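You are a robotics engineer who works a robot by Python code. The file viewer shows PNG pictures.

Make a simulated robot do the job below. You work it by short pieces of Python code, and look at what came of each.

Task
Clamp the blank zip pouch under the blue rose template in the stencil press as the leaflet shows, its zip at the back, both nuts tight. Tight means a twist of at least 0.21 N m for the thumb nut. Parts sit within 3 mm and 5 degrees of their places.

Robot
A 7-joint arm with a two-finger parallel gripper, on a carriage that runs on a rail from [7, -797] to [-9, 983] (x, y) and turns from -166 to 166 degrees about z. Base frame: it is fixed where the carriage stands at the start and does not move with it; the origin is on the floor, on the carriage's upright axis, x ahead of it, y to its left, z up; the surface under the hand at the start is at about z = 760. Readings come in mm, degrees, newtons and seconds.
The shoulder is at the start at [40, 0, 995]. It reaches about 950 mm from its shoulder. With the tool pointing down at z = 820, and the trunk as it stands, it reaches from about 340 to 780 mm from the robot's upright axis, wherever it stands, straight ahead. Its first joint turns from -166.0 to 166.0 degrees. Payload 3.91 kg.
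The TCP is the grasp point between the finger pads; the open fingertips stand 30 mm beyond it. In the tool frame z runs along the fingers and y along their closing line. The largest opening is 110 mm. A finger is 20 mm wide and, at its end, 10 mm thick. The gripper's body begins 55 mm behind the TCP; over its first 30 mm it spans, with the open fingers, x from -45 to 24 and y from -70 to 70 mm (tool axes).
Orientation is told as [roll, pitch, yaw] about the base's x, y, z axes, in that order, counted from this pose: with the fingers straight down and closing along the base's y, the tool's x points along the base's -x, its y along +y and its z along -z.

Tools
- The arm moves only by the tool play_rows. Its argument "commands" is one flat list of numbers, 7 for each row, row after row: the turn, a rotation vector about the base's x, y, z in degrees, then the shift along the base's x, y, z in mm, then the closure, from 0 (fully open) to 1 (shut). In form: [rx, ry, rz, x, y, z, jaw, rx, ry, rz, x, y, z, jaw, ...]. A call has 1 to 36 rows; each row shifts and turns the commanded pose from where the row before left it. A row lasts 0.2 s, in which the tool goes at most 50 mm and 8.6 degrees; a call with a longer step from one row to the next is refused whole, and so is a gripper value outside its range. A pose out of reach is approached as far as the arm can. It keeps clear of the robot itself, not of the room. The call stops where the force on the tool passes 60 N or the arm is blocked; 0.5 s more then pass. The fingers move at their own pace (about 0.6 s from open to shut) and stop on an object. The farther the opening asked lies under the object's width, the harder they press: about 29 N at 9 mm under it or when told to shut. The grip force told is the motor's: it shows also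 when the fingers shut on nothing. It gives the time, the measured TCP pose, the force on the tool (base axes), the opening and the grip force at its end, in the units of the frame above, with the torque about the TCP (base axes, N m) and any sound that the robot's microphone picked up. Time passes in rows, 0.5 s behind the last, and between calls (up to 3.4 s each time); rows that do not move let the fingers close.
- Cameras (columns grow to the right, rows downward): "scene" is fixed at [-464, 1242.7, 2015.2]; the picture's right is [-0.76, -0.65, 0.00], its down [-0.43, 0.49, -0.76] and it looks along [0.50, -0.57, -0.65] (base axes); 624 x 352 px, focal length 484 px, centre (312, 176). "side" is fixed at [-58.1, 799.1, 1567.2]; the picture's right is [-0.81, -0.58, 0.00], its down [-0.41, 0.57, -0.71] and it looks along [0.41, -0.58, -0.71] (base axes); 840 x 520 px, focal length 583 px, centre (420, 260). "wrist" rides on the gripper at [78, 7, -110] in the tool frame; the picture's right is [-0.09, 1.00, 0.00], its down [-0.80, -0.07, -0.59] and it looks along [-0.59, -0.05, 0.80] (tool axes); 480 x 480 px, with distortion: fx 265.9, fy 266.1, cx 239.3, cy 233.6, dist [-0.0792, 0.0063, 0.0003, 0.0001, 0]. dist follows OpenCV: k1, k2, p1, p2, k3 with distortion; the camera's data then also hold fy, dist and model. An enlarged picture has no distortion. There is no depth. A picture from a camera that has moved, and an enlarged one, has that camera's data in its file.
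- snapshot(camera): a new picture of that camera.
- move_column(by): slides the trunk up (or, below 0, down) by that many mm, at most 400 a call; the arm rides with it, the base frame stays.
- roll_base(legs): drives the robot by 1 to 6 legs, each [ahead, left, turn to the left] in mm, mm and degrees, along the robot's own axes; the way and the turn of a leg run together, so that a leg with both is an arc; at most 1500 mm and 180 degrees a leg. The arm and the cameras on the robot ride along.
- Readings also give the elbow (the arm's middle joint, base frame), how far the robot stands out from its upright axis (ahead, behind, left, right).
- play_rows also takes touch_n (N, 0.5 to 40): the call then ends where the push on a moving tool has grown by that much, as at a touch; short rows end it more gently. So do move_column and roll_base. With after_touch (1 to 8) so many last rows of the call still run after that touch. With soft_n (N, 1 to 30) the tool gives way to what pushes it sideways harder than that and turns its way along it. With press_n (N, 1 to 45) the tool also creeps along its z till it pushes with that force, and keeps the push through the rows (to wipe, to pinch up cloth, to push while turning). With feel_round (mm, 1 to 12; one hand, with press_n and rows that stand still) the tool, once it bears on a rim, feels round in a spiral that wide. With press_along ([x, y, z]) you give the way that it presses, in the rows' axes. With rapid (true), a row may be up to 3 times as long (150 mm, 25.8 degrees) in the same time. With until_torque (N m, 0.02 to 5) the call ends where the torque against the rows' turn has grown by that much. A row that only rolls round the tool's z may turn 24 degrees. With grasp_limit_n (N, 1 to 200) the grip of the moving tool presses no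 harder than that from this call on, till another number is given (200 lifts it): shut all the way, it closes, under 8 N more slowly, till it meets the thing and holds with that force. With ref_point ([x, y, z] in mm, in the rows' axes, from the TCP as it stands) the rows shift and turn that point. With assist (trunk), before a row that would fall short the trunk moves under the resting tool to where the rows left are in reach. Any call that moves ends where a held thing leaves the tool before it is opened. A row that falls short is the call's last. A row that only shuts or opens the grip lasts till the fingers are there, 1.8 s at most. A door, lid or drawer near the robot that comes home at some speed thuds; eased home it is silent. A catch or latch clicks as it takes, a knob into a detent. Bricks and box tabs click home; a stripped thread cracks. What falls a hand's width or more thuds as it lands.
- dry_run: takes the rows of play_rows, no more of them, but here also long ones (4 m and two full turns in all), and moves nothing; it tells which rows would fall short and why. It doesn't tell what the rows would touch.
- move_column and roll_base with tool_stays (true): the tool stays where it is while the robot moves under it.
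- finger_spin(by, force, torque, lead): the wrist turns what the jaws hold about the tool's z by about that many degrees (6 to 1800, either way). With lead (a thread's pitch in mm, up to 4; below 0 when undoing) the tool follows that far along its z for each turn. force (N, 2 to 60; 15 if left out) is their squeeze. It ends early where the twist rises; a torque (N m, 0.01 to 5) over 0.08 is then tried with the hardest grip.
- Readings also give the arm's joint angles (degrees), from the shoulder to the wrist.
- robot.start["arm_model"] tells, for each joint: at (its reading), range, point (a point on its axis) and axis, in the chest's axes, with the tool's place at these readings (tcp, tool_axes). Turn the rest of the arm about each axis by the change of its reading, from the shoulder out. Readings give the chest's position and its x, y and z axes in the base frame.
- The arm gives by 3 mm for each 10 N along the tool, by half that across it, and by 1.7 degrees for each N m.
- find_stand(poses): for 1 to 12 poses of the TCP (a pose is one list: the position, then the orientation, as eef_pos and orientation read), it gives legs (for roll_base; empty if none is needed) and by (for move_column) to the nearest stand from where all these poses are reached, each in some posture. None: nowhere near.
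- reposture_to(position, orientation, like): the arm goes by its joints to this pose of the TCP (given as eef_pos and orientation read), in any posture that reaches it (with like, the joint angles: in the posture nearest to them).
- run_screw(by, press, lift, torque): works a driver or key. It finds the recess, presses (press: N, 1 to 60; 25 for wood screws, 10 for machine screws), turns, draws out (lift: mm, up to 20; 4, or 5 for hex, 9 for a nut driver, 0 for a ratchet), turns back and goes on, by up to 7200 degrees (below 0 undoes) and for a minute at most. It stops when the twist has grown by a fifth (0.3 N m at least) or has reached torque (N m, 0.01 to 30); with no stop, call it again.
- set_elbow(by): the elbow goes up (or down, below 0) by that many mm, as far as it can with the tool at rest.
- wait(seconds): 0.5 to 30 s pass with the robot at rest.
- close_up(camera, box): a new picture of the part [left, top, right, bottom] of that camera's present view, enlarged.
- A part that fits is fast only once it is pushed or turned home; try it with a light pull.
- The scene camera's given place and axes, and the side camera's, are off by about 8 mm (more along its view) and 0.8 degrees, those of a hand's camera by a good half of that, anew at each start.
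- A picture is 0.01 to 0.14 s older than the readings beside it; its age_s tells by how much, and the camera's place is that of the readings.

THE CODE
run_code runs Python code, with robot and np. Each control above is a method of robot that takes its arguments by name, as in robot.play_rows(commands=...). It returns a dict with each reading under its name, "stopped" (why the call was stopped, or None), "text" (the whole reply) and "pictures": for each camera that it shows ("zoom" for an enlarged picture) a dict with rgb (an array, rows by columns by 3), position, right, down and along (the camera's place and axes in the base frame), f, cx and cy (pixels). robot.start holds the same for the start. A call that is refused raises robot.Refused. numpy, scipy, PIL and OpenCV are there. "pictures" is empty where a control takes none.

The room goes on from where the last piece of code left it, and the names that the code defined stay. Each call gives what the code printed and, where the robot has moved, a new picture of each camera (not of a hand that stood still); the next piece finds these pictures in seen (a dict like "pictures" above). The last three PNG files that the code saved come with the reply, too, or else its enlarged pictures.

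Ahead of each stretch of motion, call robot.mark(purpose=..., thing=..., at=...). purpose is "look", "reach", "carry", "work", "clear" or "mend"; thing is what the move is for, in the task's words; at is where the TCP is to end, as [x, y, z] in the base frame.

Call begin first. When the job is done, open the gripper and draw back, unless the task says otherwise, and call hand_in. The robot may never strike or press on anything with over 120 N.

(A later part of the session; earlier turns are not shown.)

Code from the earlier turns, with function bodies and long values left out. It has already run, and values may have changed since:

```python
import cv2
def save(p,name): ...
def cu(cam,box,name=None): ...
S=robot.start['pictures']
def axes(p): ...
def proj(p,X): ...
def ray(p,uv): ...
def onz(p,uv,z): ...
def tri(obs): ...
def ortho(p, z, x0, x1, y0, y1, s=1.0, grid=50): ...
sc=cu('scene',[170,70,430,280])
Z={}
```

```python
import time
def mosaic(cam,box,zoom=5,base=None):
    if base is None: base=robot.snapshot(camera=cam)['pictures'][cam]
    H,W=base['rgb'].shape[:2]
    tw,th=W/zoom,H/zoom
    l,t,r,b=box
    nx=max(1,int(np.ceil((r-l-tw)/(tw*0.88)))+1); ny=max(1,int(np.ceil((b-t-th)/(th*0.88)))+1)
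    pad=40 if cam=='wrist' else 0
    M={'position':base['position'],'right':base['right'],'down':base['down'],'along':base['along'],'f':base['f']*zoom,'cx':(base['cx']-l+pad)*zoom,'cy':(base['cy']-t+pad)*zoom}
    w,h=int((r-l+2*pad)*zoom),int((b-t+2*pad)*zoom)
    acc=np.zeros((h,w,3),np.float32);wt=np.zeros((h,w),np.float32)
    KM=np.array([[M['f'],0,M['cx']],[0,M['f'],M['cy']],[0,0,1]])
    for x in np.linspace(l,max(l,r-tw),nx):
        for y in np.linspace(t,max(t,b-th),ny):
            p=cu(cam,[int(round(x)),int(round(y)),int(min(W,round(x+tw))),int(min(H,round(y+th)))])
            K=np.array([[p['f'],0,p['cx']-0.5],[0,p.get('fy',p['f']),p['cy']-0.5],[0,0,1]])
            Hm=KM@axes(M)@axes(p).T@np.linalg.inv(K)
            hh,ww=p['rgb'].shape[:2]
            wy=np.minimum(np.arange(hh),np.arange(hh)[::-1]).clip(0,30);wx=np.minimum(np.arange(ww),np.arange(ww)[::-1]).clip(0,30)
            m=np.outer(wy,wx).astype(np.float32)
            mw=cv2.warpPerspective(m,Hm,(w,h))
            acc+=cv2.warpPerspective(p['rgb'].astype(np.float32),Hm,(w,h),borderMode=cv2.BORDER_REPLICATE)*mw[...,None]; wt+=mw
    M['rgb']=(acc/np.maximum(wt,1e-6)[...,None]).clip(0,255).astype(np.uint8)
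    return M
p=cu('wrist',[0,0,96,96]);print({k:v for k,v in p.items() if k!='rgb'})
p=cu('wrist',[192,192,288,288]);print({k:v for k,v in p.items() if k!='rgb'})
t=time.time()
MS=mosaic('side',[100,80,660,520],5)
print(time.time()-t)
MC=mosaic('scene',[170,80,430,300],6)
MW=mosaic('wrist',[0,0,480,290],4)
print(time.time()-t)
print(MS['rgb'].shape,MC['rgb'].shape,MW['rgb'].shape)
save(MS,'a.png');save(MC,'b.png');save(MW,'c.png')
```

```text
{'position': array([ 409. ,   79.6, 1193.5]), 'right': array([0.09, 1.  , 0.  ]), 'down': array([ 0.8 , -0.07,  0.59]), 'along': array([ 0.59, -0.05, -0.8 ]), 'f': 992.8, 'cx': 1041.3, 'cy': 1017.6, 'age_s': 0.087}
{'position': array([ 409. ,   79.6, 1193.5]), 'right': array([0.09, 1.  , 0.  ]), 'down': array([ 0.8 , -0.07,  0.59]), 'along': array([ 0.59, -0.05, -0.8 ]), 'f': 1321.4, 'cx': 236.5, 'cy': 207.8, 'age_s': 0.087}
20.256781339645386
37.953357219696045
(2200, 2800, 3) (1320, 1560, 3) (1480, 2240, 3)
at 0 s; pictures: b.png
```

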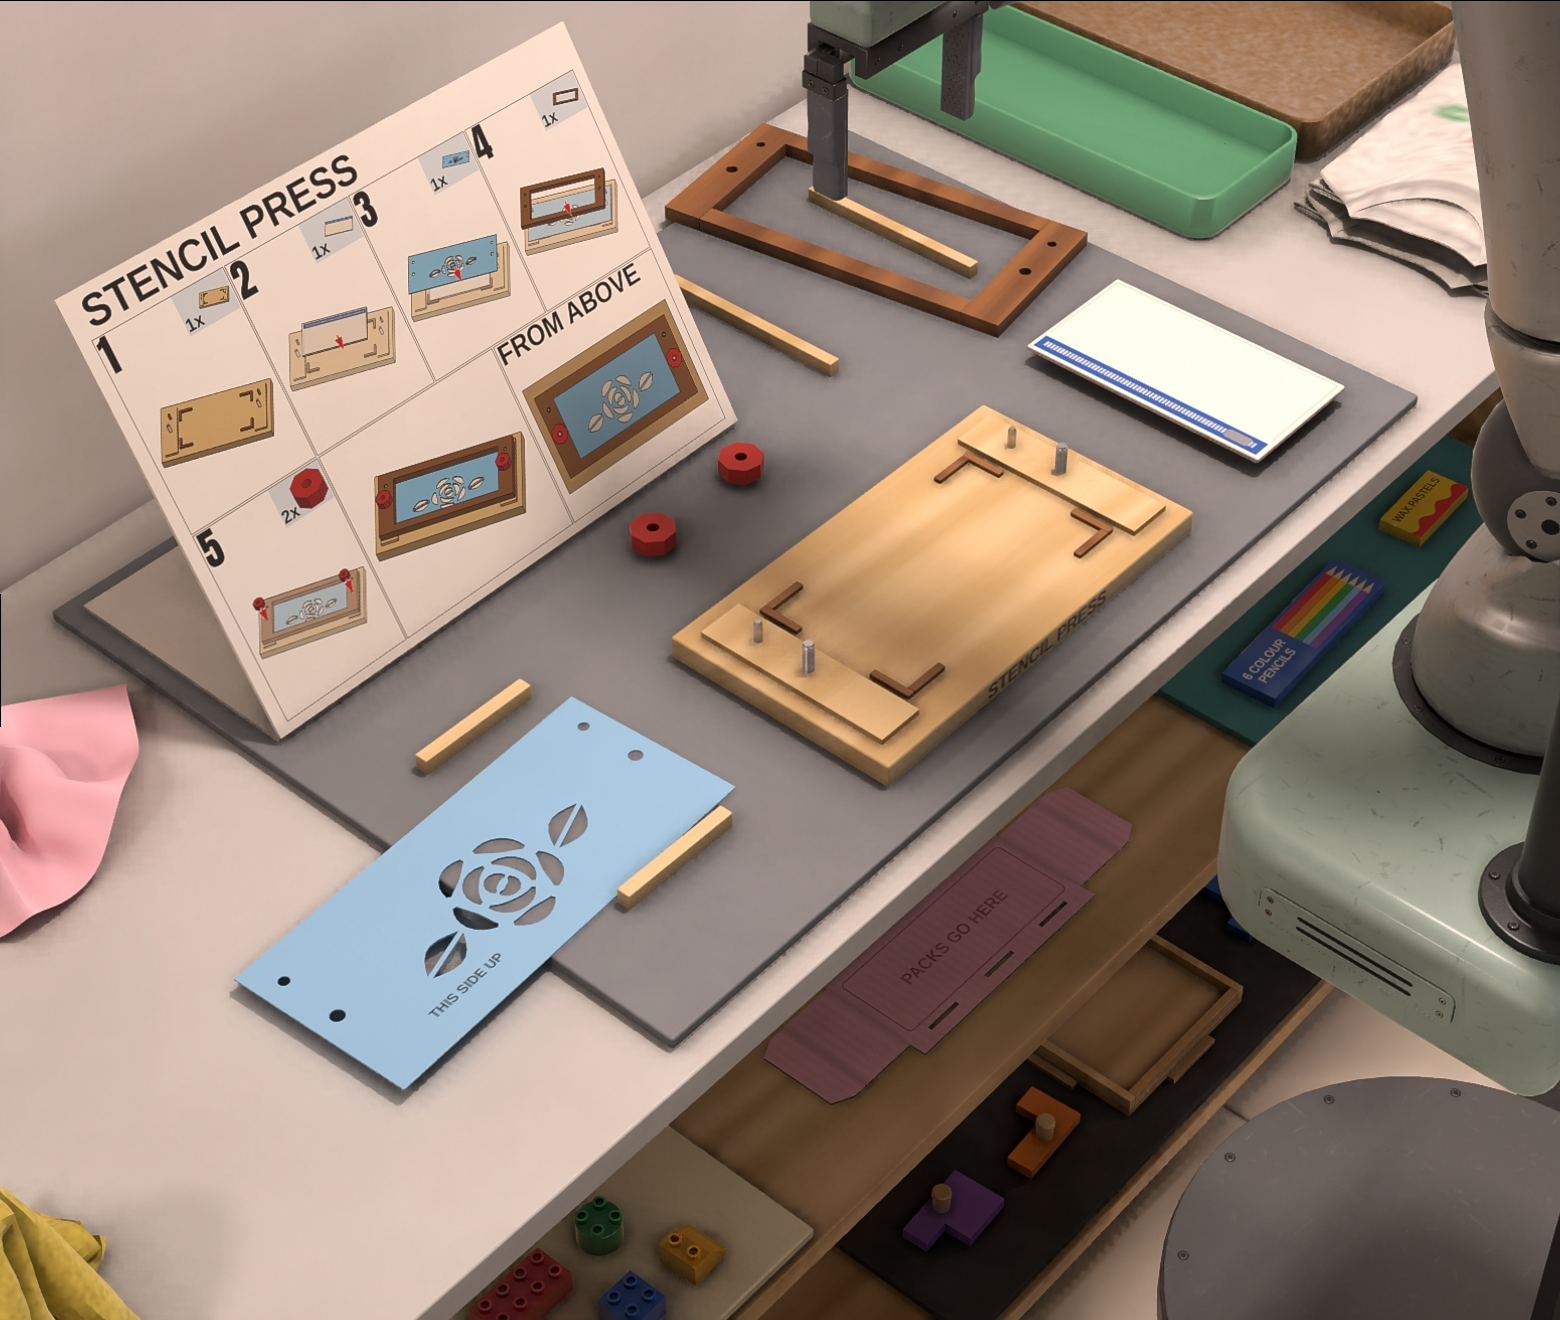

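View /workdir/runs/start0/c.png

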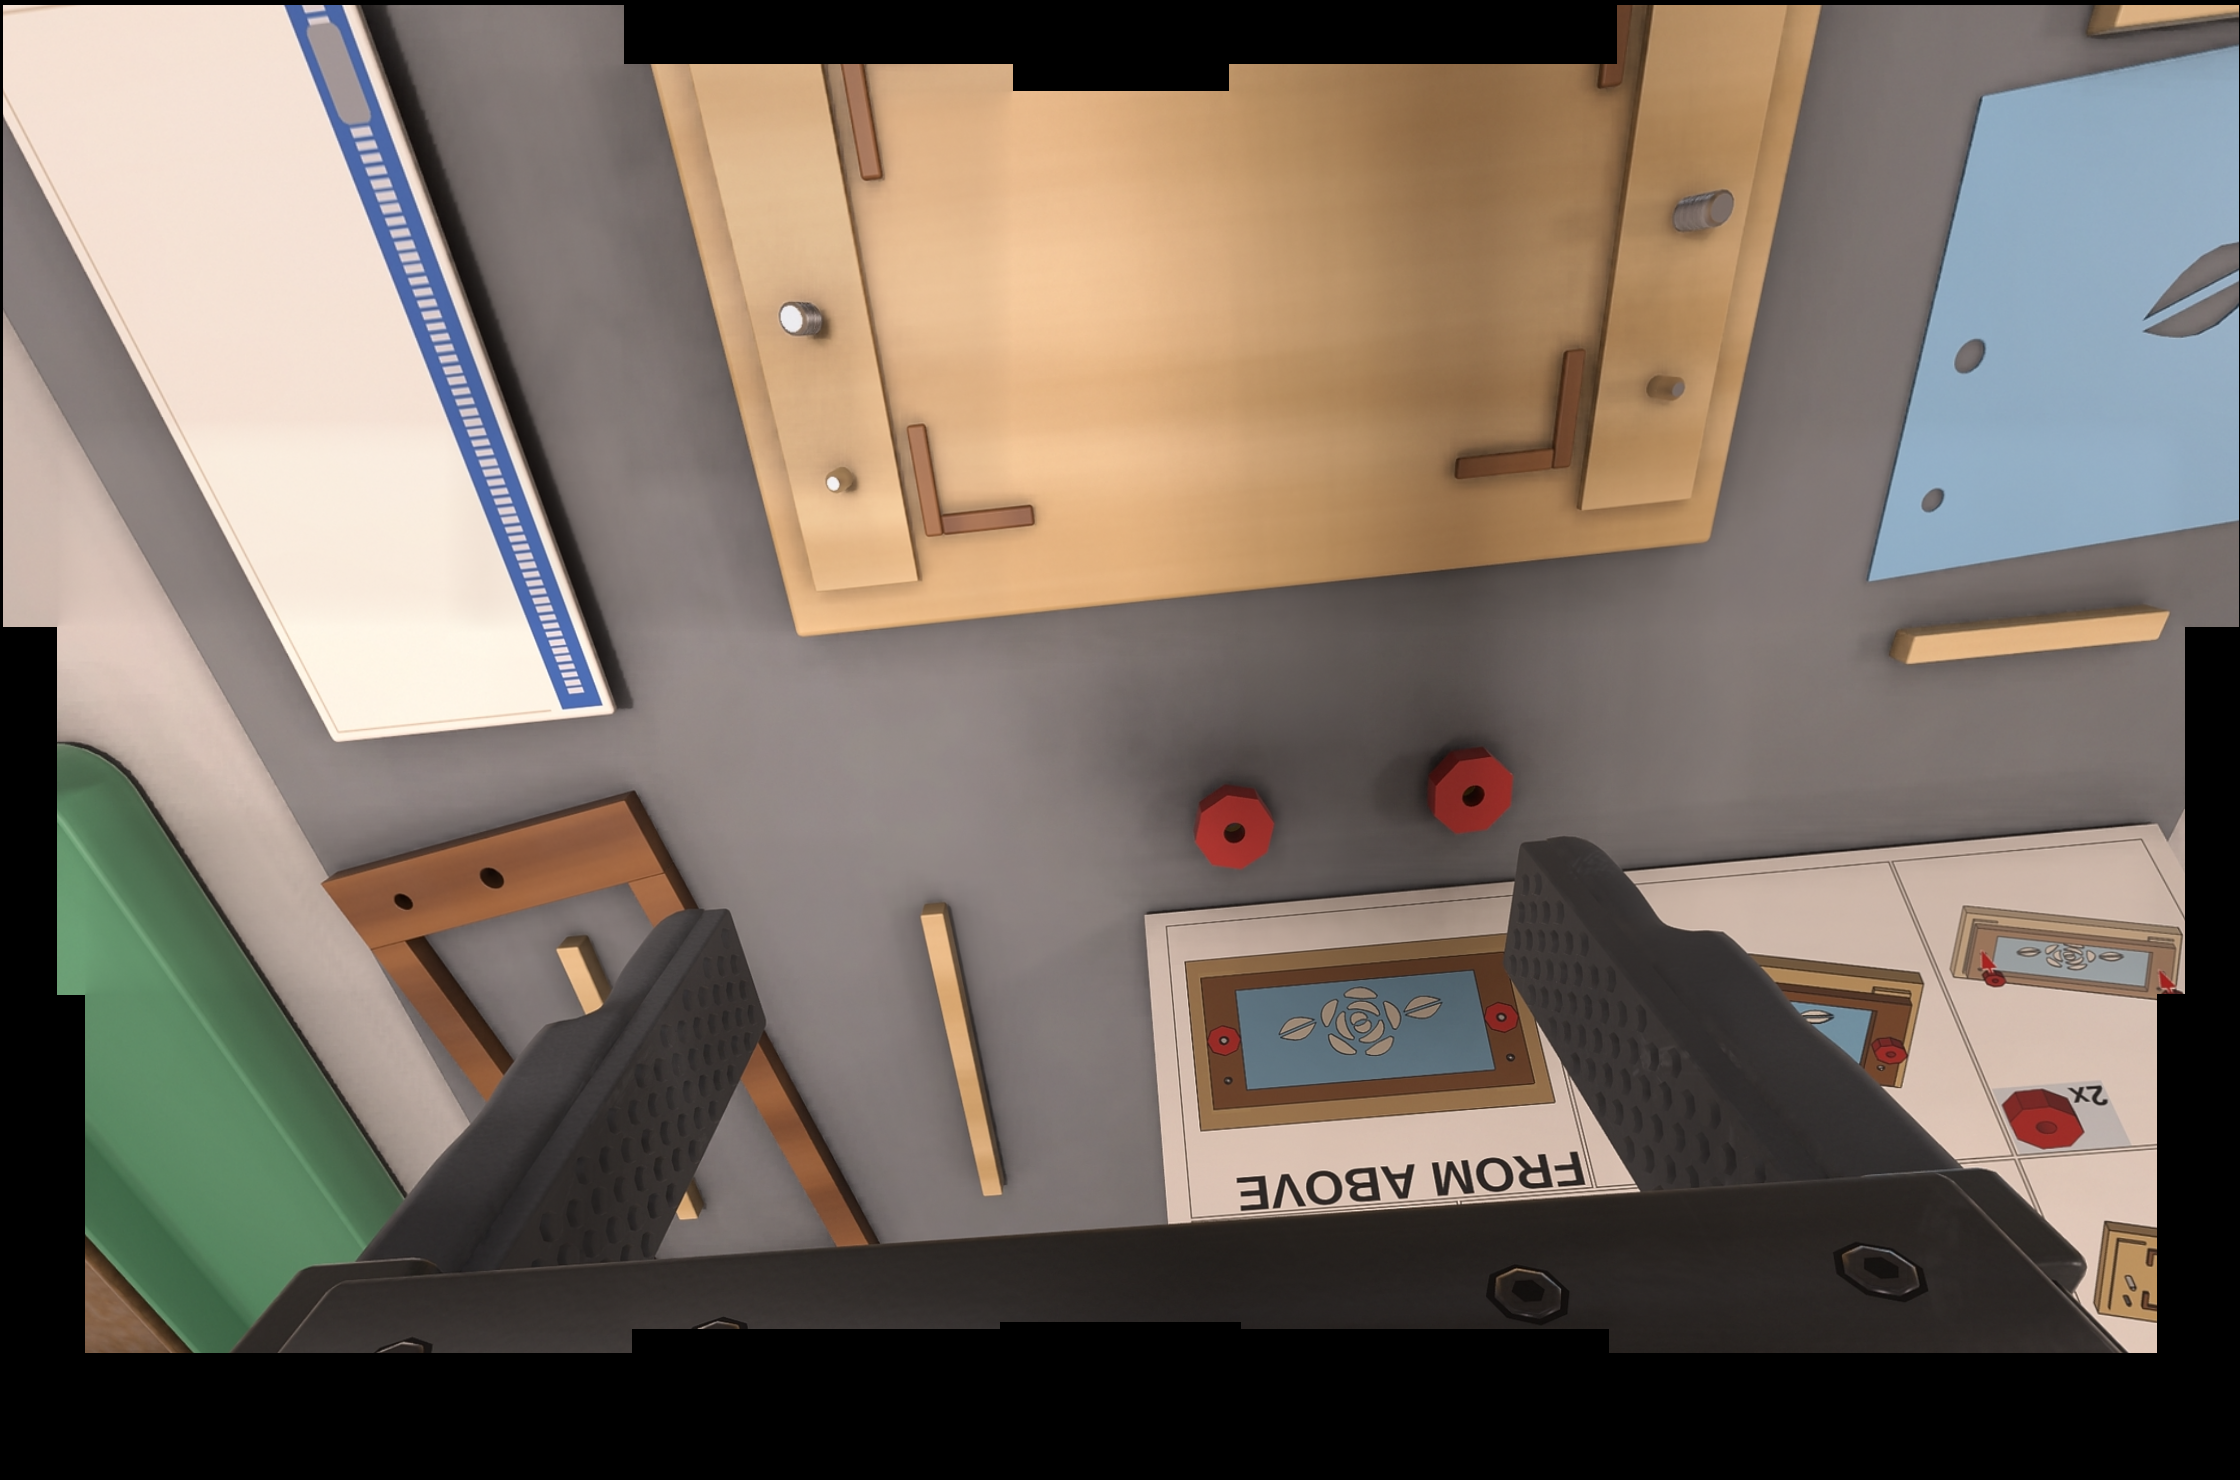

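View /workdir/runs/start0/a.png

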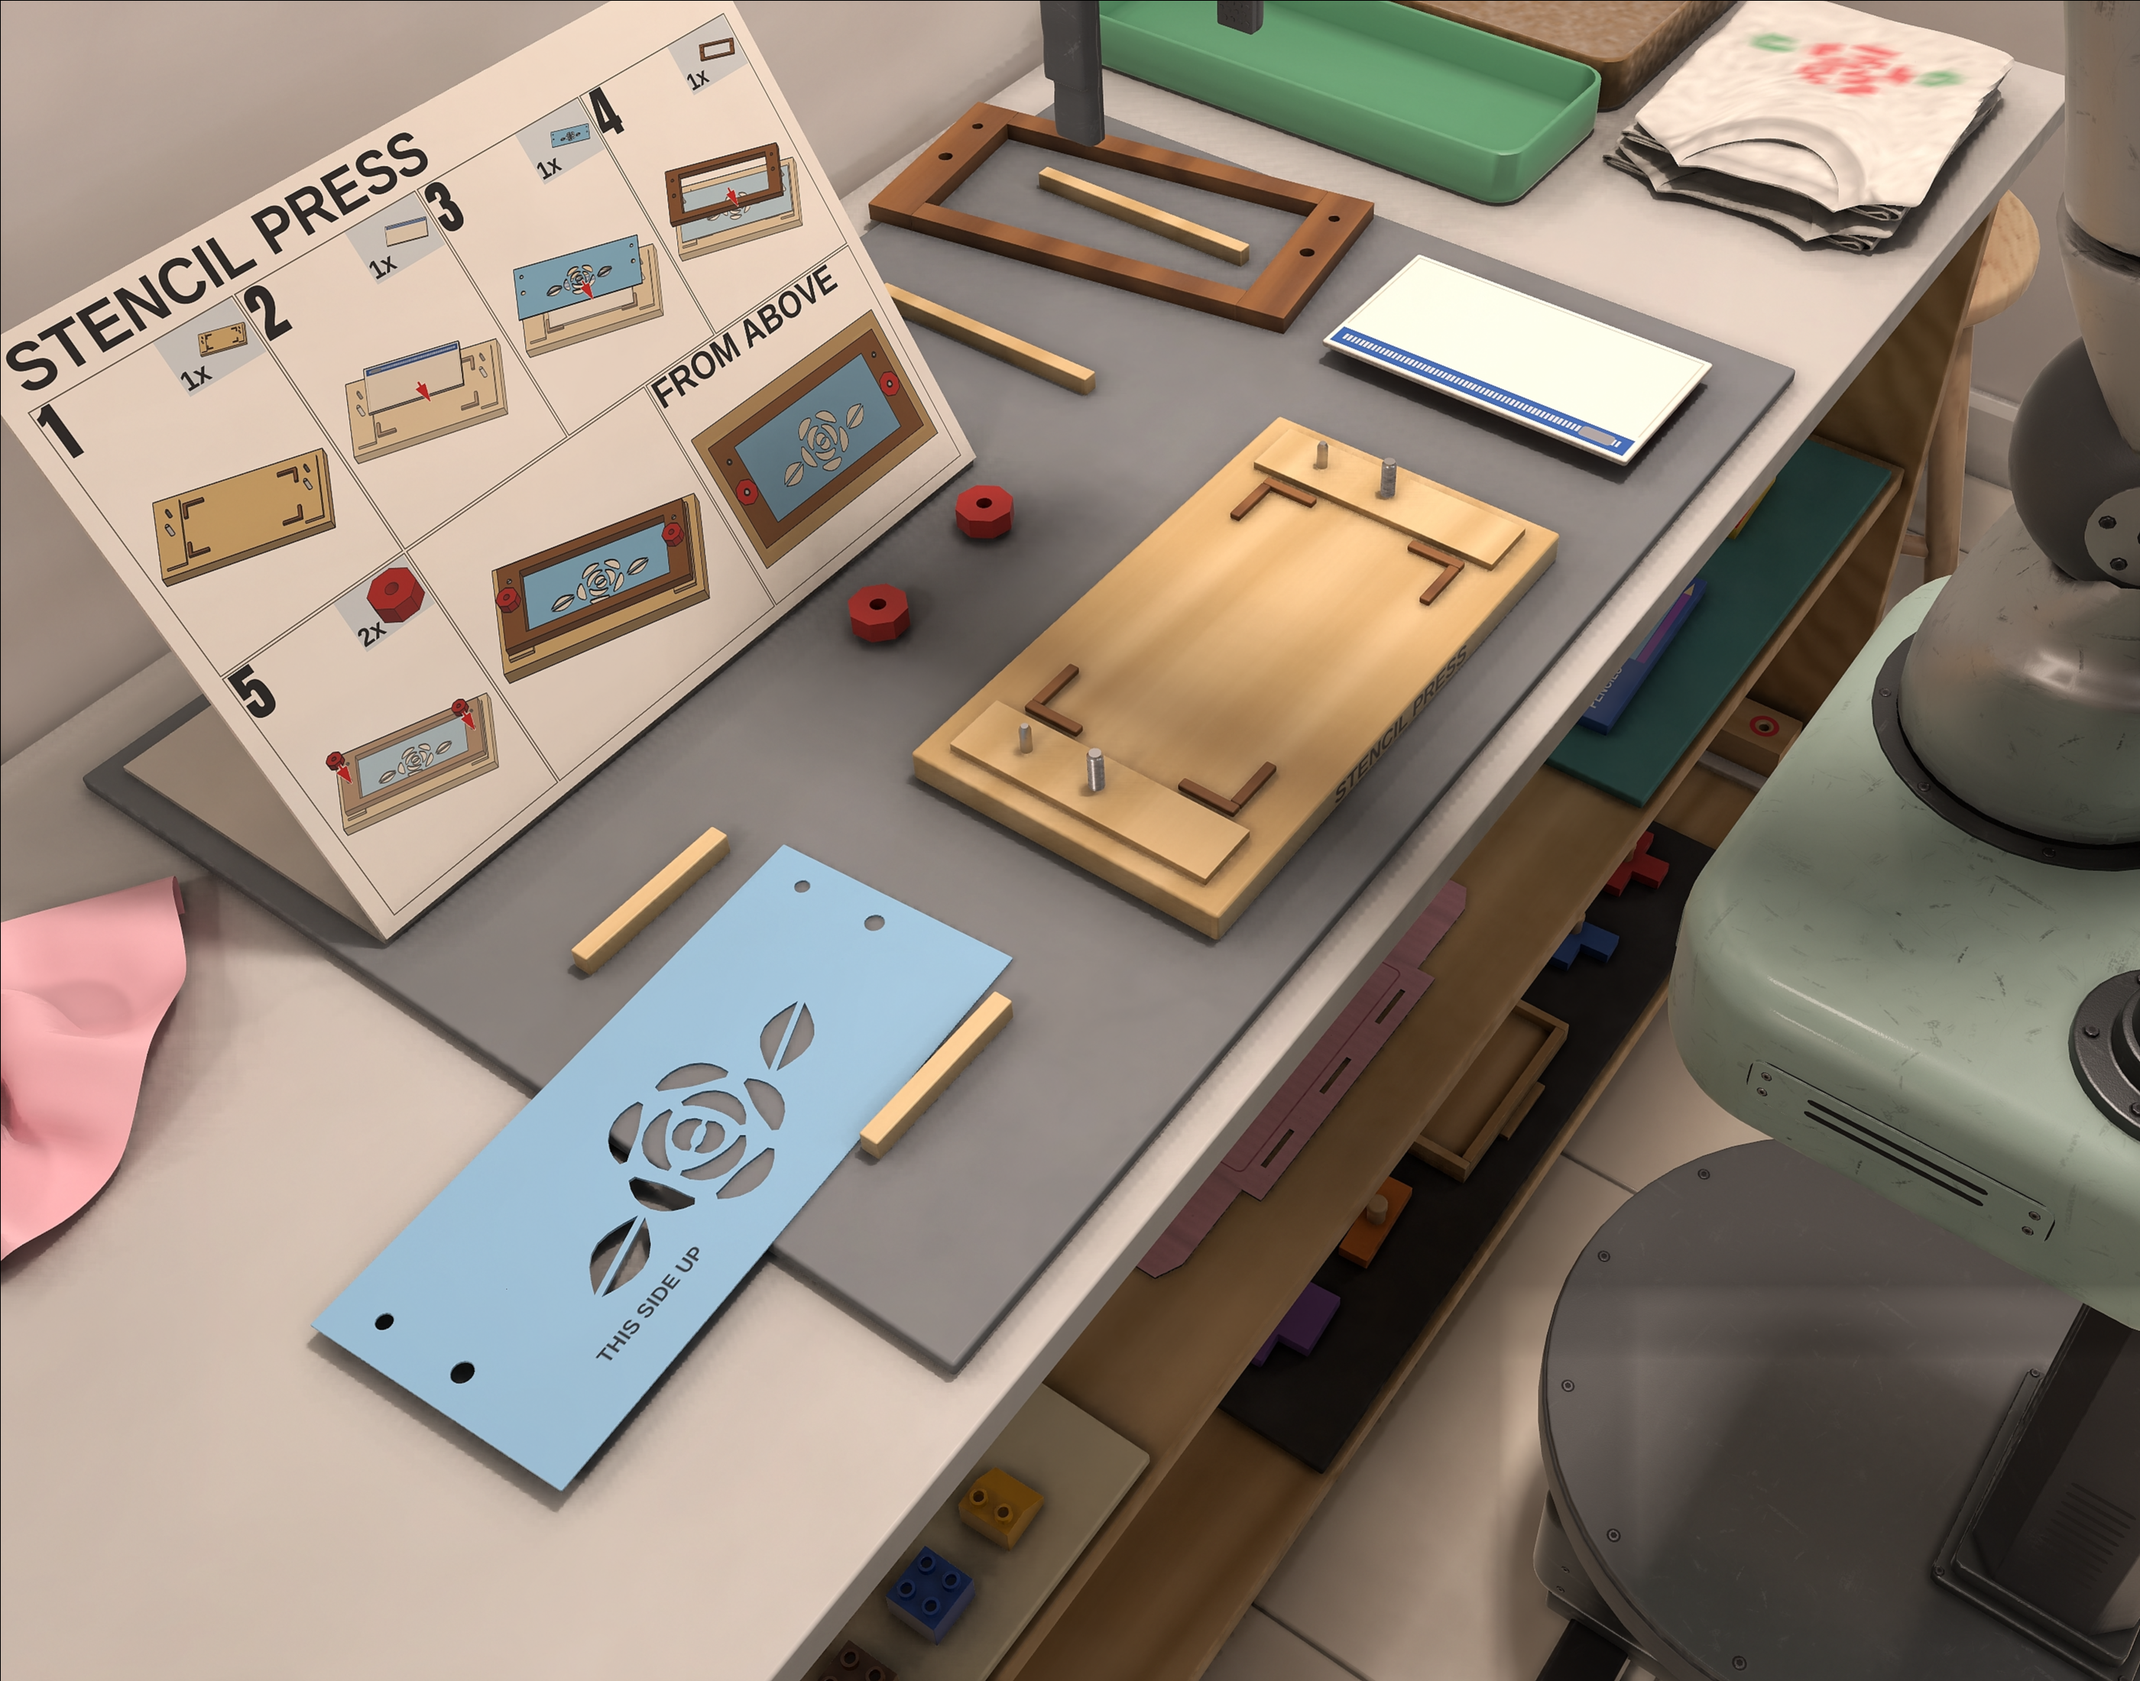

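```python
from scipy.optimize import least_squares
from scipy.spatial.transform import Rotation as Rot
k=2800/2174
P={
'studR':((1411,469),(1061,446),(792,318)),
'pinR':((1343.5,450),(1012,427),(833,484)),
'studL':((1112,765),(808,643),(1720,207)),
'pinL':((1041,737),(757,621),(1678,388)),
'nutR':((1000,511),(741,457),(1234.5,832)),
'nutL':((891.5,614),(653,527),(1473,795.5)),
't_sR':((815,900.5),(583.5,726),(1932.5,500)),
't_bR':((888.5,937.5),(635.5,755),(1970,356)),
't_BR':((796,858),(572,697),(1868,581)),
't_FR':((1028,973),(735,788),(1983,96)),
'f_bN':((1328,256.5),(1025,271),(492,878)),
'f_sN':((1355,222),(1051.5,244),(403.5,901.5)),
'p_BL':((1344,346),(1027,346),(612,712)),
'p_BR':((1442,259),(1118,279),(334,742)),
'b_BR':((1300,423),(984,404),(799,636)),
'b_BL':((928,766),(672,638),(1711,541)),
't_sL':((390.5,1342.5),(284,981),None),
't_bL':((470,1394),(337.5,1015.5),None),
't_BL':((316,1347),(234,981),None),
't_FL':((570,1514),(404,1089),None),
'f_bF':((960.5,159),(731.5,169),None),
'f_sF':((993,128),(761,144.5),None),
'p_FL':((1652,470),(1258,459),None),
'p_FR':((1740,370),(1344,386),None),
'b_FL':((1238,932),(888,768),None),
'b_FR':((1583,544),(1191,516),None),
'm_FL':((968,1388),(673,1042),None),
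'm_FR':((1822,374),(1416,398),None),
'f_NL':((1304,322),(997,320),(625,799)),
'f_NR':((1396,206),(1087,233),(322,884)),
'f_FL':((883,207),(666,210),None),
'f_FR':((994,103),(765,123),None),
'lR_Bi':((1274,470),(958,441),(917,580)),
'lL_Bi':((1014,711),(738,604),(1582,509)),
'lL_Bo':((965,757),(701,634),(1691,498)),
'lL_Fo':((1225,893),(882,737),None),
'lL_Fi':((1270,844),(918,707),None),
'lR_Fi':((1517,573),(1139,529),None),
'lR_Fo':((1549,538),(1165,507),None),
}
OB=[]
for n,(a,b,c) in P.items():
    OB.append(['MS',n,(np.array(a)+0.5)*k-0.5]);OB.append(['MC',n,np.array(b,float)])
    if c: OB.append(['MW',n,np.array(c,float)])
V={'MS':MS,'MC':MC,'MW':MW}
def sheet(items,r=20,s=5,cols=8):
    tiles=[]
    for v,n,uv in items:
        im=V[v]['rgb'] if isinstance(v,str) else v['rgb']
        A=np.array([[s,0,(r-uv[0])*s],[0,s,(r-uv[1])*s]],float)
        t=cv2.warpAffine(im,A,(2*r*s,2*r*s),flags=cv2.INTER_CUBIC)
        c=r*s
        for d in [(1,0),(-1,0),(0,1),(0,-1)]:
            cv2.line(t,(c+4*d[0],c+4*d[1]),(c+14*d[0],c+14*d[1]),(0,255,0),1)
        cv2.putText(t,n,(2,14),0,0.5,(255,0,255),1)
        t[0]=0;t[:,0]=0
        tiles.append(t)
    while len(tiles)%cols: tiles.append(np.zeros_like(tiles[0]))
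    return np.vstack([np.hstack(tiles[i:i+cols]) for i in range(0,len(tiles),cols)])
save(sheet([o for o in OB if o[0]=='MS']),'a.png')
save(sheet([o for o in OB if o[0]=='MC']),'b.png')
save(sheet([o for o in OB if o[0]=='MW']),'c.png')
```

```text
at 0 s; pictures: a.png, b.png, c.png
```

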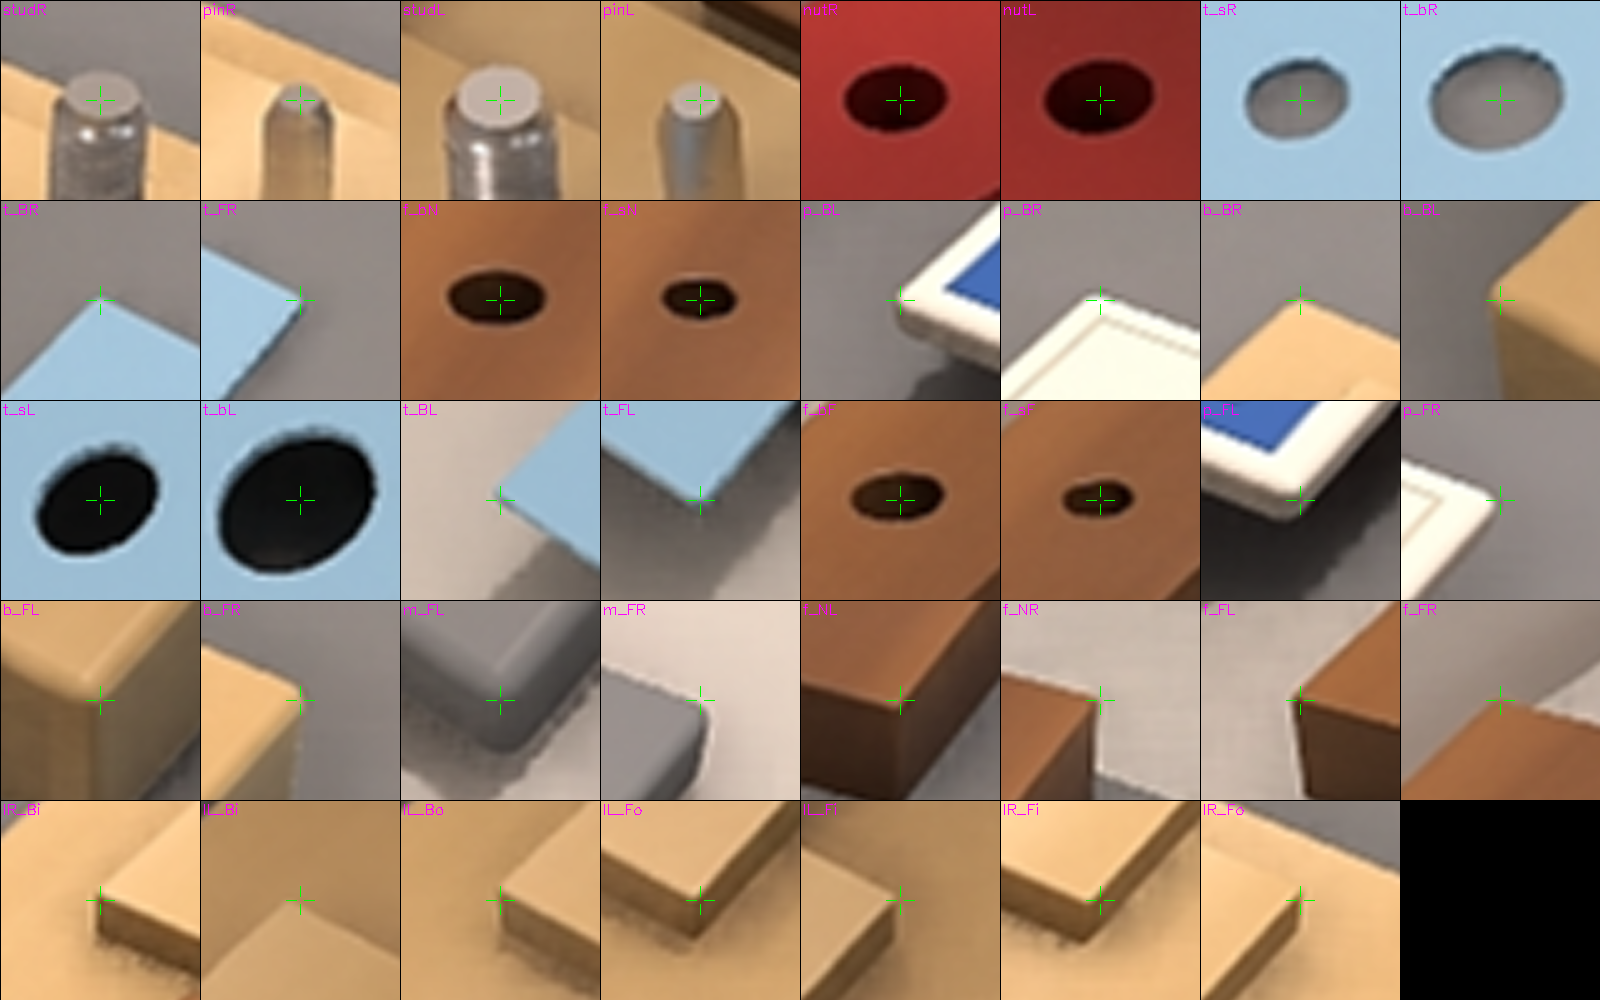

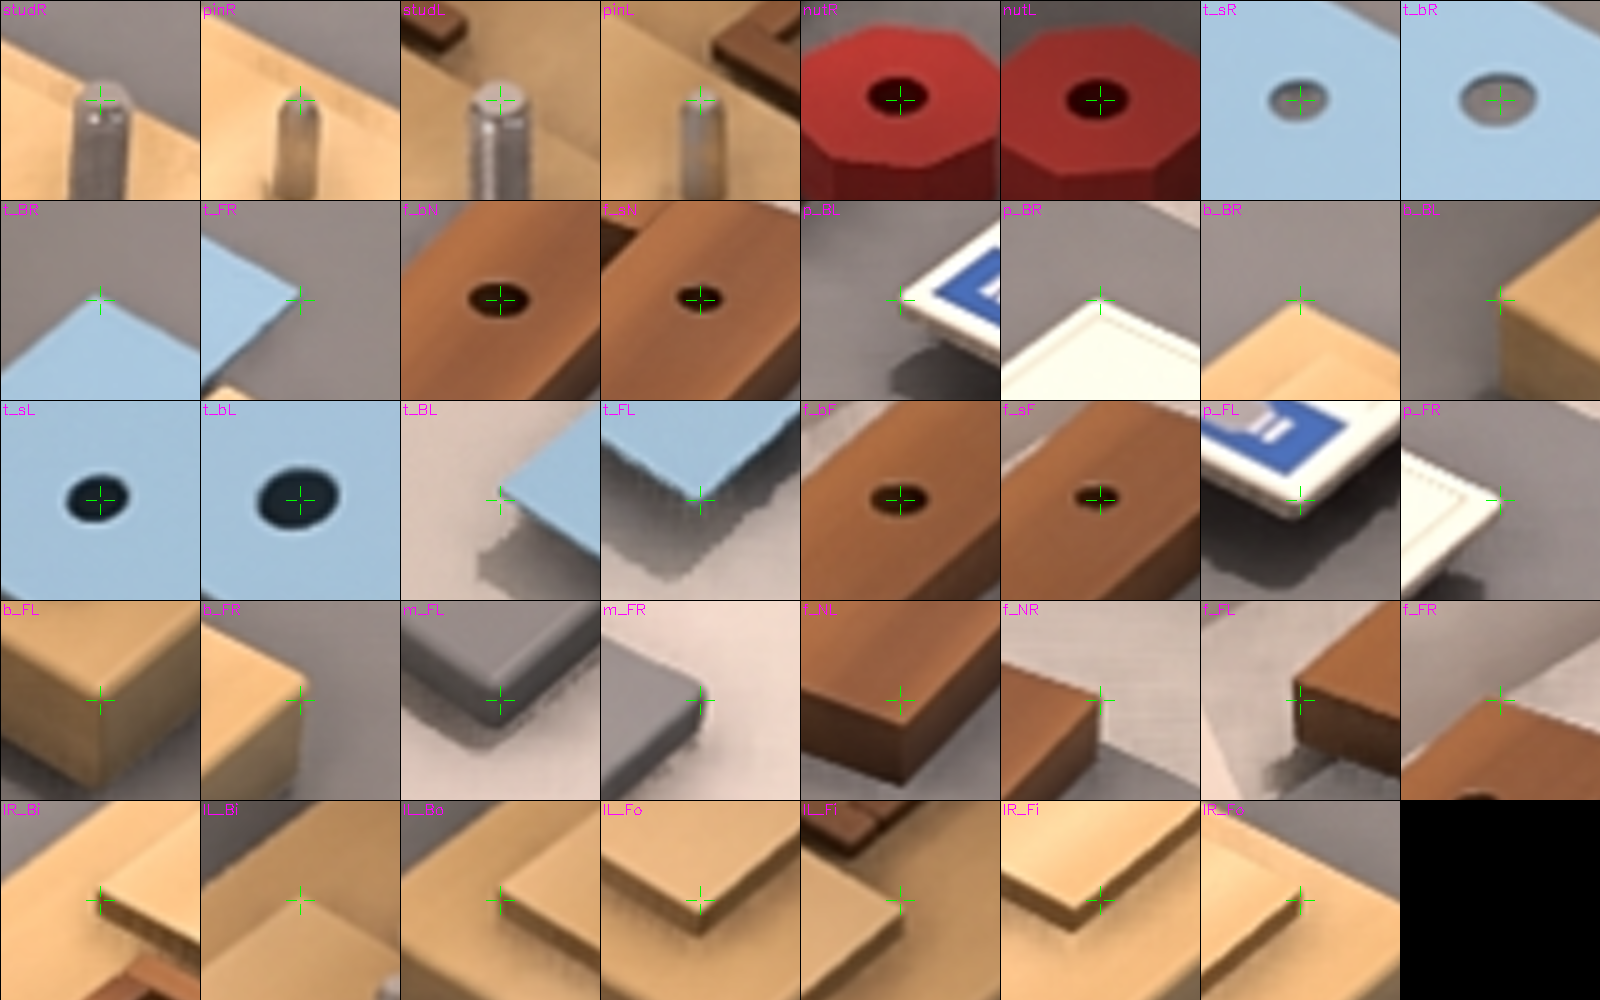

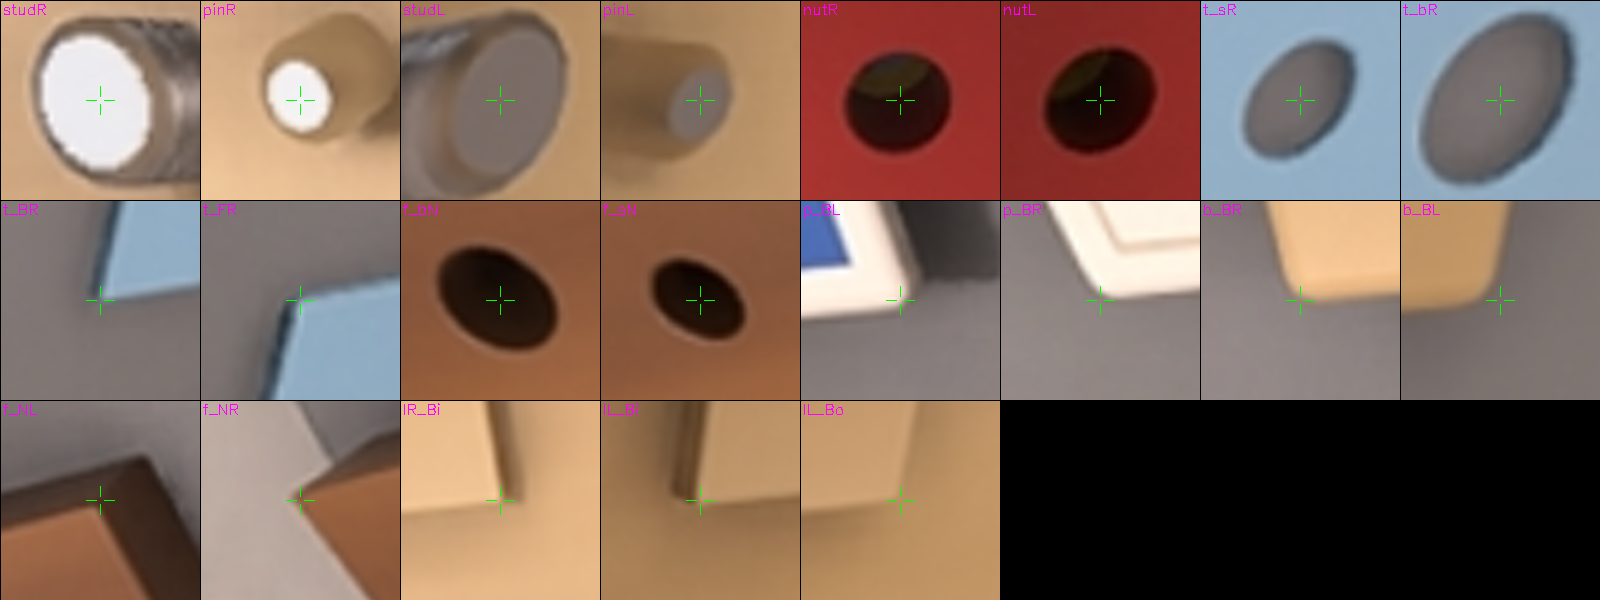

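```python
def corr(v,txt,s=5):
    import re
    for n,a,b in re.findall(r'(\w+)\s*\(([-+\d.]+),([-+\d.]+)\)',txt):
        for o in OB:
            if o[0]==v and o[1]==n: o[2]=o[2]+np.array([float(a),float(b)])/s
corr('MS','studR (+3,-5), pinR (0,-3), studL (0,-3), pinL (-5,1), nutR (-4,-2), nutL (-1,-3), t_sR (-3,-1), t_bR (-3,-1), t_BR (0,-3), t_FR (1,-1), f_bN(-4,-2), f_sN(0,-1), p_BL(-8,-2), p_BR(-3,-10), b_BR(-2,-5), b_BL(-10,-8), t_sL(-3,0), t_bL(-4,1), t_BL(-4,-6), t_FL(-4,6), f_bF(-3,-4), f_sF(-2,-1), p_FL(-8,0), p_FR(0,-3), b_FL(-10,0), b_FR(8,-8), m_FL(0,0), m_FR(12,8), f_NL(-1,7), f_NR(-2,-1), f_FL(-8,-3), f_FR(-2,0), lR_Bi(-4,-3), lL_Bi(-6,0), lL_Bo(0,-8), lL_Fo(-4,-3), lL_Fi(-5,2), lR_Fi(-13,4), lR_Fo(0,-6)')
corr('MC','studR (2,-4), pinR(0,-2), studL(0,-2), pinL(2,-2), nutR(-2,-4), nutL(-3,-1), t_sR(-2,1), t_bR(-2,-1), t_BR(-3,-6), t_FR(0,-8), f_bN(-1,0), f_sN(0,-1), p_BL(-3,-3), p_BR(-3,-5), b_BR(-4,-3), b_BL(-2,-5), t_sL(-3,-2), t_bL(-2,-2), t_BL(-1,-8), t_FL(-3,0), f_bF(-1,-1), f_sF(-3,-3), p_FL(-3,8), p_FR(5,-2), b_FL(0,0), b_FR(10,-20), m_FL(-3,0), m_FR(8,-12), f_NL(1,25), f_NR(0,-3), f_FL(-6,-21), f_FR(-8,-2), lR_Bi(-2,-10), lL_Bi(0,-3), lL_Bo(0,-8), lL_Fo(0,8), lL_Fi(2,12), lR_Fi(-27,8), lR_Fo(-2,-8)')
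corr('MW','studR(-5,2), pinR(-1,-3), studL(8,3), pinL(-1,5), nutR(-2,2), nutL(0,0), t_sR(0,-1), t_bR(-3,-2), t_BR(0,0), t_FR(-2,-3), f_bN(-3,-1), f_sN(-2,-1), p_BL(12,8), p_BR(0,0), b_BR(-7,4), b_BL(-10,3), f_NL(-4,7), f_NR(-3,-2), lR_Bi(4,3), lL_Bi(-3,5), lL_Bo(-2,0)')
CAMOF={'MS':'side','MC':'scene','MW':'wrist'}
def fixcam(p,e):
    # e: rotvec(deg) and shift (mm) in camera axes
    R=axes(p); q=dict(p)
    Rn=Rot.from_rotvec(np.radians(e[:3])).as_matrix().T@R
    q['position']=np.array(p['position'])+e[3:6]@R
    q['right'],q['down'],q['along']=Rn
    return q
LEVEL=[['studR','studL'],['pinR','pinL'],['nutR','nutL'],[n for n in P if n.startswith('t_')],[n for n in P if n.startswith('f_')],[n for n in P if n.startswith('p_')],[n for n in P if n.startswith('b_')],['m_FL','m_FR'],[n for n in P if n[0]=='l']]
names=list(P)
X0=np.array([tri([(V[o[0]],o[2]) for o in OB if o[1]==n])[0] for n in names])
def res(x):
    E={'side':x[:6],'scene':x[6:12],'wrist':x[12:18]};X=dict(zip(names,x[18:].reshape(-1,3)))
    r=[]
    for v in V:
        c=fixcam(V[v],E[CAMOF[v]]); ob=[o for o in OB if o[0]==v]
        sg=np.array([1.5 if o[1][:2] in('p_','b_','m_') else 0.5 for o in ob])
        r+=list(((proj(c,np.array([X[o[1]] for o in ob]))-np.array([o[2] for o in ob]))/sg[:,None]).ravel())
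    r+=list(E['side']/[.5,.5,.5,5,5,8])+list(E['scene']/[.5,.5,.5,5,5,8])+list(E['wrist']/[.3,.3,.3,2.5,2.5,4])
    for g in LEVEL:
        z=np.array([X[n][2] for n in g]); r+=list((z-z.mean())/0.1)
    r.append((X['m_FL'][2]-760)/3)
    return np.array(r)
sol=least_squares(res,np.r_[np.zeros(18),X0.ravel()])
print(sol.cost,len(sol.fun),sol.x[:18].reshape(3,6))
E={'side':sol.x[:6],'scene':sol.x[6:12],'wrist':sol.x[12:18]};X=dict(zip(names,sol.x[18:].reshape(-1,3)))
for n in names: print(n,X[n])
D=lambda a,b:round(float(np.linalg.norm(X[a]-X[b])),1)
print('stud',D('studR','studL'),D('pinR','pinL'),D('studR','pinR'),'t',D('t_bR','t_bL'),D('t_sR','t_sL'),D('t_sR','t_bR'),D('t_BR','t_FR'),D('t_BL','t_FL'),D('t_BR','t_BL'),'f',D('f_bN','f_bF'),D('f_NL','f_NR'),D('f_NL','f_FL'),'p',D('p_BL','p_BR'),D('p_FL','p_FR'),D('p_BL','p_FL'),'b',D('b_BL','b_BR'),D('b_BL','b_FL'))
```

```text
22.905267833723187 256 [[ 0.14  0.33  0.48 -2.24  2.35  8.38]
 [-0.49  0.43 -0.19  5.84 -3.29 -9.26]
 [ 0.21  0.31  0.4   0.7  -0.51  4.32]]
studR [404.17  -9.25 814.14]
pinR [446.08  -9.11 807.69]
studL [403.03 249.62 814.13]
pinL [444.89 249.82 807.65]
nutR [582.02 115.06 785.8 ]
nutL [575.61 208.72 785.8 ]
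t_sR [489.31 362.53 769.98]
t_bR [447.53 359.62 769.96]
t_BR [513.99 348.3  770.03]
t_FR [383.19 339.49 769.98]
f_bN [ 575.34 -190.73  780.33]
f_sN [ 582.08 -231.96  780.33]
p_BL [ 514.19 -113.82  784.69]
p_BR [ 514.59 -222.93  784.69]
b_BR [493.67 -38.47 786.25]
b_BL [492.05 279.38 786.25]
t_sL [471.81 621.1  769.99]
t_bL [430.01 618.27 769.99]
t_BL [494.09 638.62 769.98]
t_FL [363.41 629.84 769.99]
f_bF [ 831.41 -148.67  780.33]
f_sF [ 838.06 -189.81  780.33]
p_FL [ 315.03 -113.95  784.69]
p_FR [ 315.92 -223.93  784.69]
b_FL [313.37 278.9  786.25]
b_FR [314.8  -38.72 786.25]
m_FL [280.08 505.29 762.07]
m_FR [ 284.2  -276.07  762.08]
f_NL [ 548.42 -124.46  780.34]
f_NR [ 571.14 -261.59  780.33]
f_FL [835.17 -77.27 780.33]
f_FR [ 857.44 -214.57  780.33]
lR_Bi [478.65   8.9  791.27]
lL_Bi [477.55 232.16 791.34]
lL_Bo [477.3  267.83 791.26]
lL_Fo [328.49 266.69 791.3 ]
lL_Fi [328.3  231.91 791.29]
lR_Fi [329.79   8.06 791.29]
lR_Fo [329.67 -26.74 791.29]
stud 258.9 258.9 42.4 t 259.2 259.2 41.9 131.1 131.0 291.0 f 259.5 139.0 290.6 p 109.1 110.0 199.2 b 317.8 178.7
at 0 s; pictures: none, as the robot has not moved
```

```python
g1=cu('side',[335,0,485,125],'a.png')
g2=cu('scene',[285,25,375,125],'b.png')
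sc2=cu('scene',[10,130,330,352])
save(ortho(fixcam(sc2,E['scene']),762,150,850,250,1150,1.3),'c.png')
```

```text
at 0 s; pictures: a.png, b.png, c.png
```

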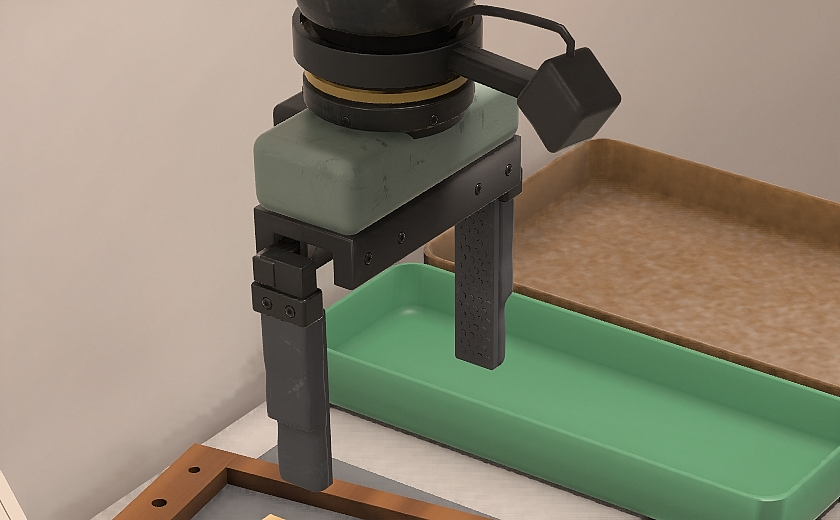

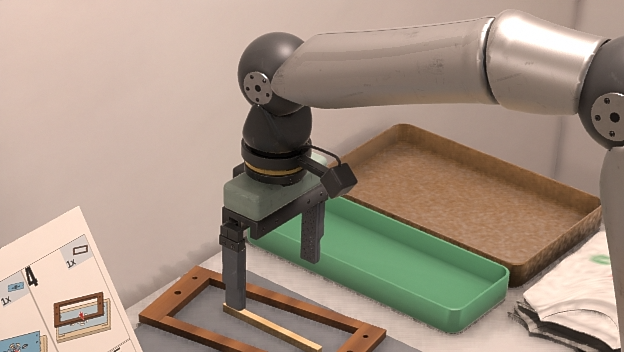

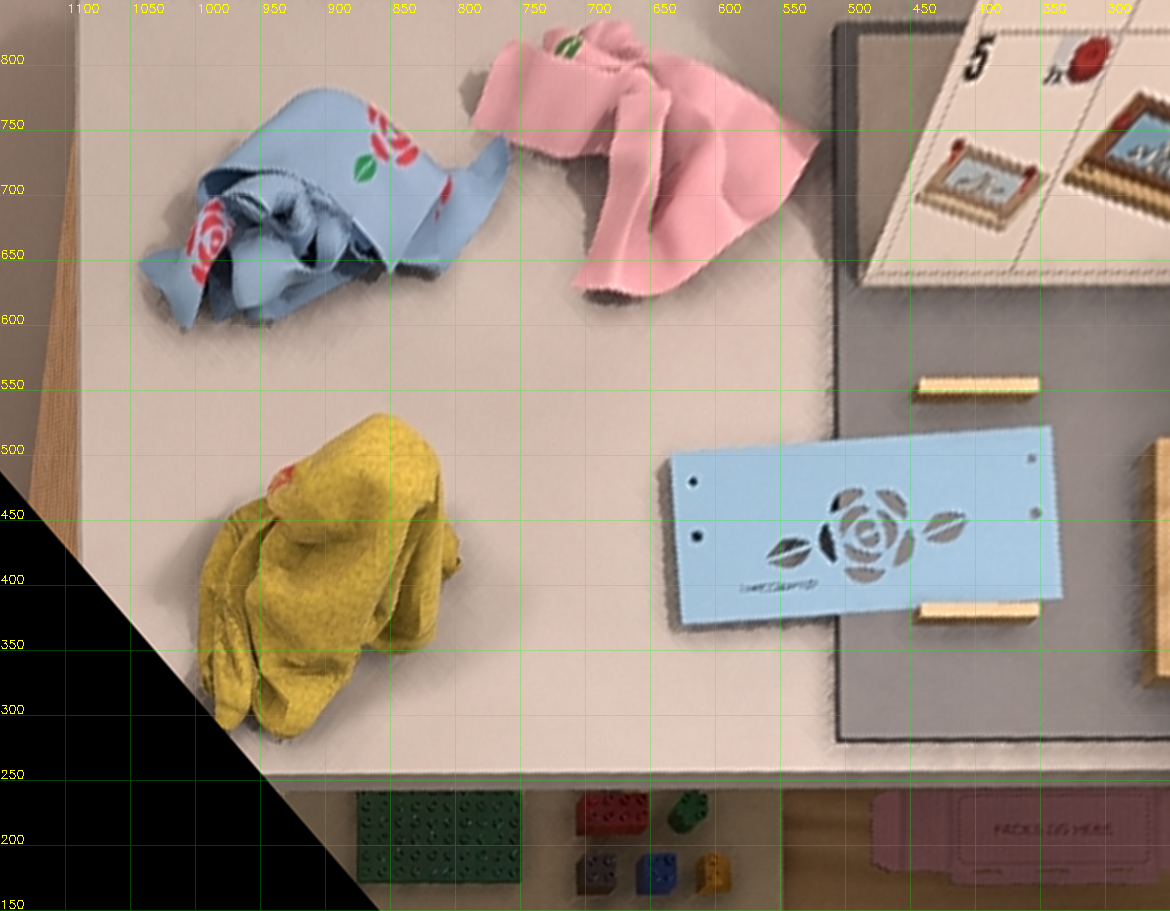

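```python
R0=np.diag([-1.,1,-1])
def Rof(ori): return Rot.from_euler('xyz',ori,degrees=True).as_matrix()@R0
def oriof(R): return Rot.from_matrix(R@R0).as_euler('xyz',degrees=True)
st=robot.start; Ts=np.array(st['eef_pos']); Rs=Rof(st['orientation'])
tips=np.array([[10,-54.9,30],[-10,-54.9,30],[10,54.9,30],[-10,54.9,30]])
for nm,c in [('raw',MW),('fix',fixcam(MW,E['wrist'])),('g1raw',g1),('g1',fixcam(g1,E['side'])),('MC',fixcam(MC,E['scene']))]:
    print(nm,proj(c,tips@Rs.T+Ts).ravel())
print((MW['position']-Ts)@Rs, axes(MW)@Rs)
def planeview(p,O,U,Vv,u0,u1,v0,v1,s=5,grid=10):
    us=np.arange(u0,u1,1/s);vs=np.arange(v0,v1,1/s)
    UU,VV=np.meshgrid(us,vs)
    uv=proj(p,np.array(O)+UU[...,None]*np.array(U)+VV[...,None]*np.array(Vv)).astype(np.float32)
    im=cv2.remap(np.ascontiguousarray(p['rgb']),uv[...,0],uv[...,1],cv2.INTER_CUBIC)
    if grid:
        ov=im.copy()
        for u in np.arange(np.ceil(u0/grid)*grid,u1,grid):
            c=int(round((u-u0)*s)); cv2.line(ov,(c,0),(c,im.shape[0]),(0,255,0),1)
        for v in np.arange(np.ceil(v0/grid)*grid,v1,grid):
            r=int(round((v-v0)*s)); cv2.line(ov,(0,r),(im.shape[1],r),(0,255,0),1)
        im=cv2.addWeighted(im,0.8,ov,0.2,0)
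        for u in np.arange(np.ceil(u0/grid)*grid,u1,grid): cv2.putText(im,'%d'%u,(int((u-u0)*s)+2,12),0,0.4,(255,0,255),1)
        for v in np.arange(np.ceil(v0/grid)*grid,v1,grid): cv2.putText(im,'%d'%v,(0,int((v-v0)*s)-2),0,0.4,(255,0,255),1)
    return im
def gam(im,g=0.55): return (255*(im/255.)**g).astype(np.uint8)
save(gam(planeview(fixcam(MW,E['wrist']),Ts+10*Rs[:,0],Rs[:,1],-Rs[:,2],-90,90,-40,70,s=7)),'a.png')
save(gam(sheet([(MW,'tip%d'%i,uv) for i,uv in enumerate(proj(fixcam(MW,E['wrist']),tips@Rs.T+Ts))],r=60,s=3,cols=4)),'b.png')
save(gam(sheet([(g1,'tip%d'%i,uv) for i,uv in enumerate(proj(fixcam(g1,E['side']),tips@Rs.T+Ts))]+[(MC,'tip%d'%i,uv) for i,uv in enumerate(proj(fixcam(MC,E['scene']),tips@Rs.T+Ts))],r=36,s=5,cols=4)),'c.png')
```

```text
raw [ 743.05  916.44  780.9  1030.59 1504.63  853.5  1487.95  976.38]
fix [ 719.93  921.31  760.73 1038.45 1502.47  851.87 1485.98  978.08]
g1raw [507.03 371.97 468.7  358.58 350.66 483.48 311.16 468.28]
g1 [492.87 366.65 454.1  353.53 336.52 479.31 296.51 464.37]
MC [964.08 118.25 939.13 106.95 849.28 192.52 824.07 180.4 ]
[  76.68    6.03 -110.57] [[-0.09  1.   -0.  ]
 [-0.8  -0.07 -0.6 ]
 [-0.59 -0.05  0.8 ]]
at 0 s; pictures: a.png, b.png, c.png
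```

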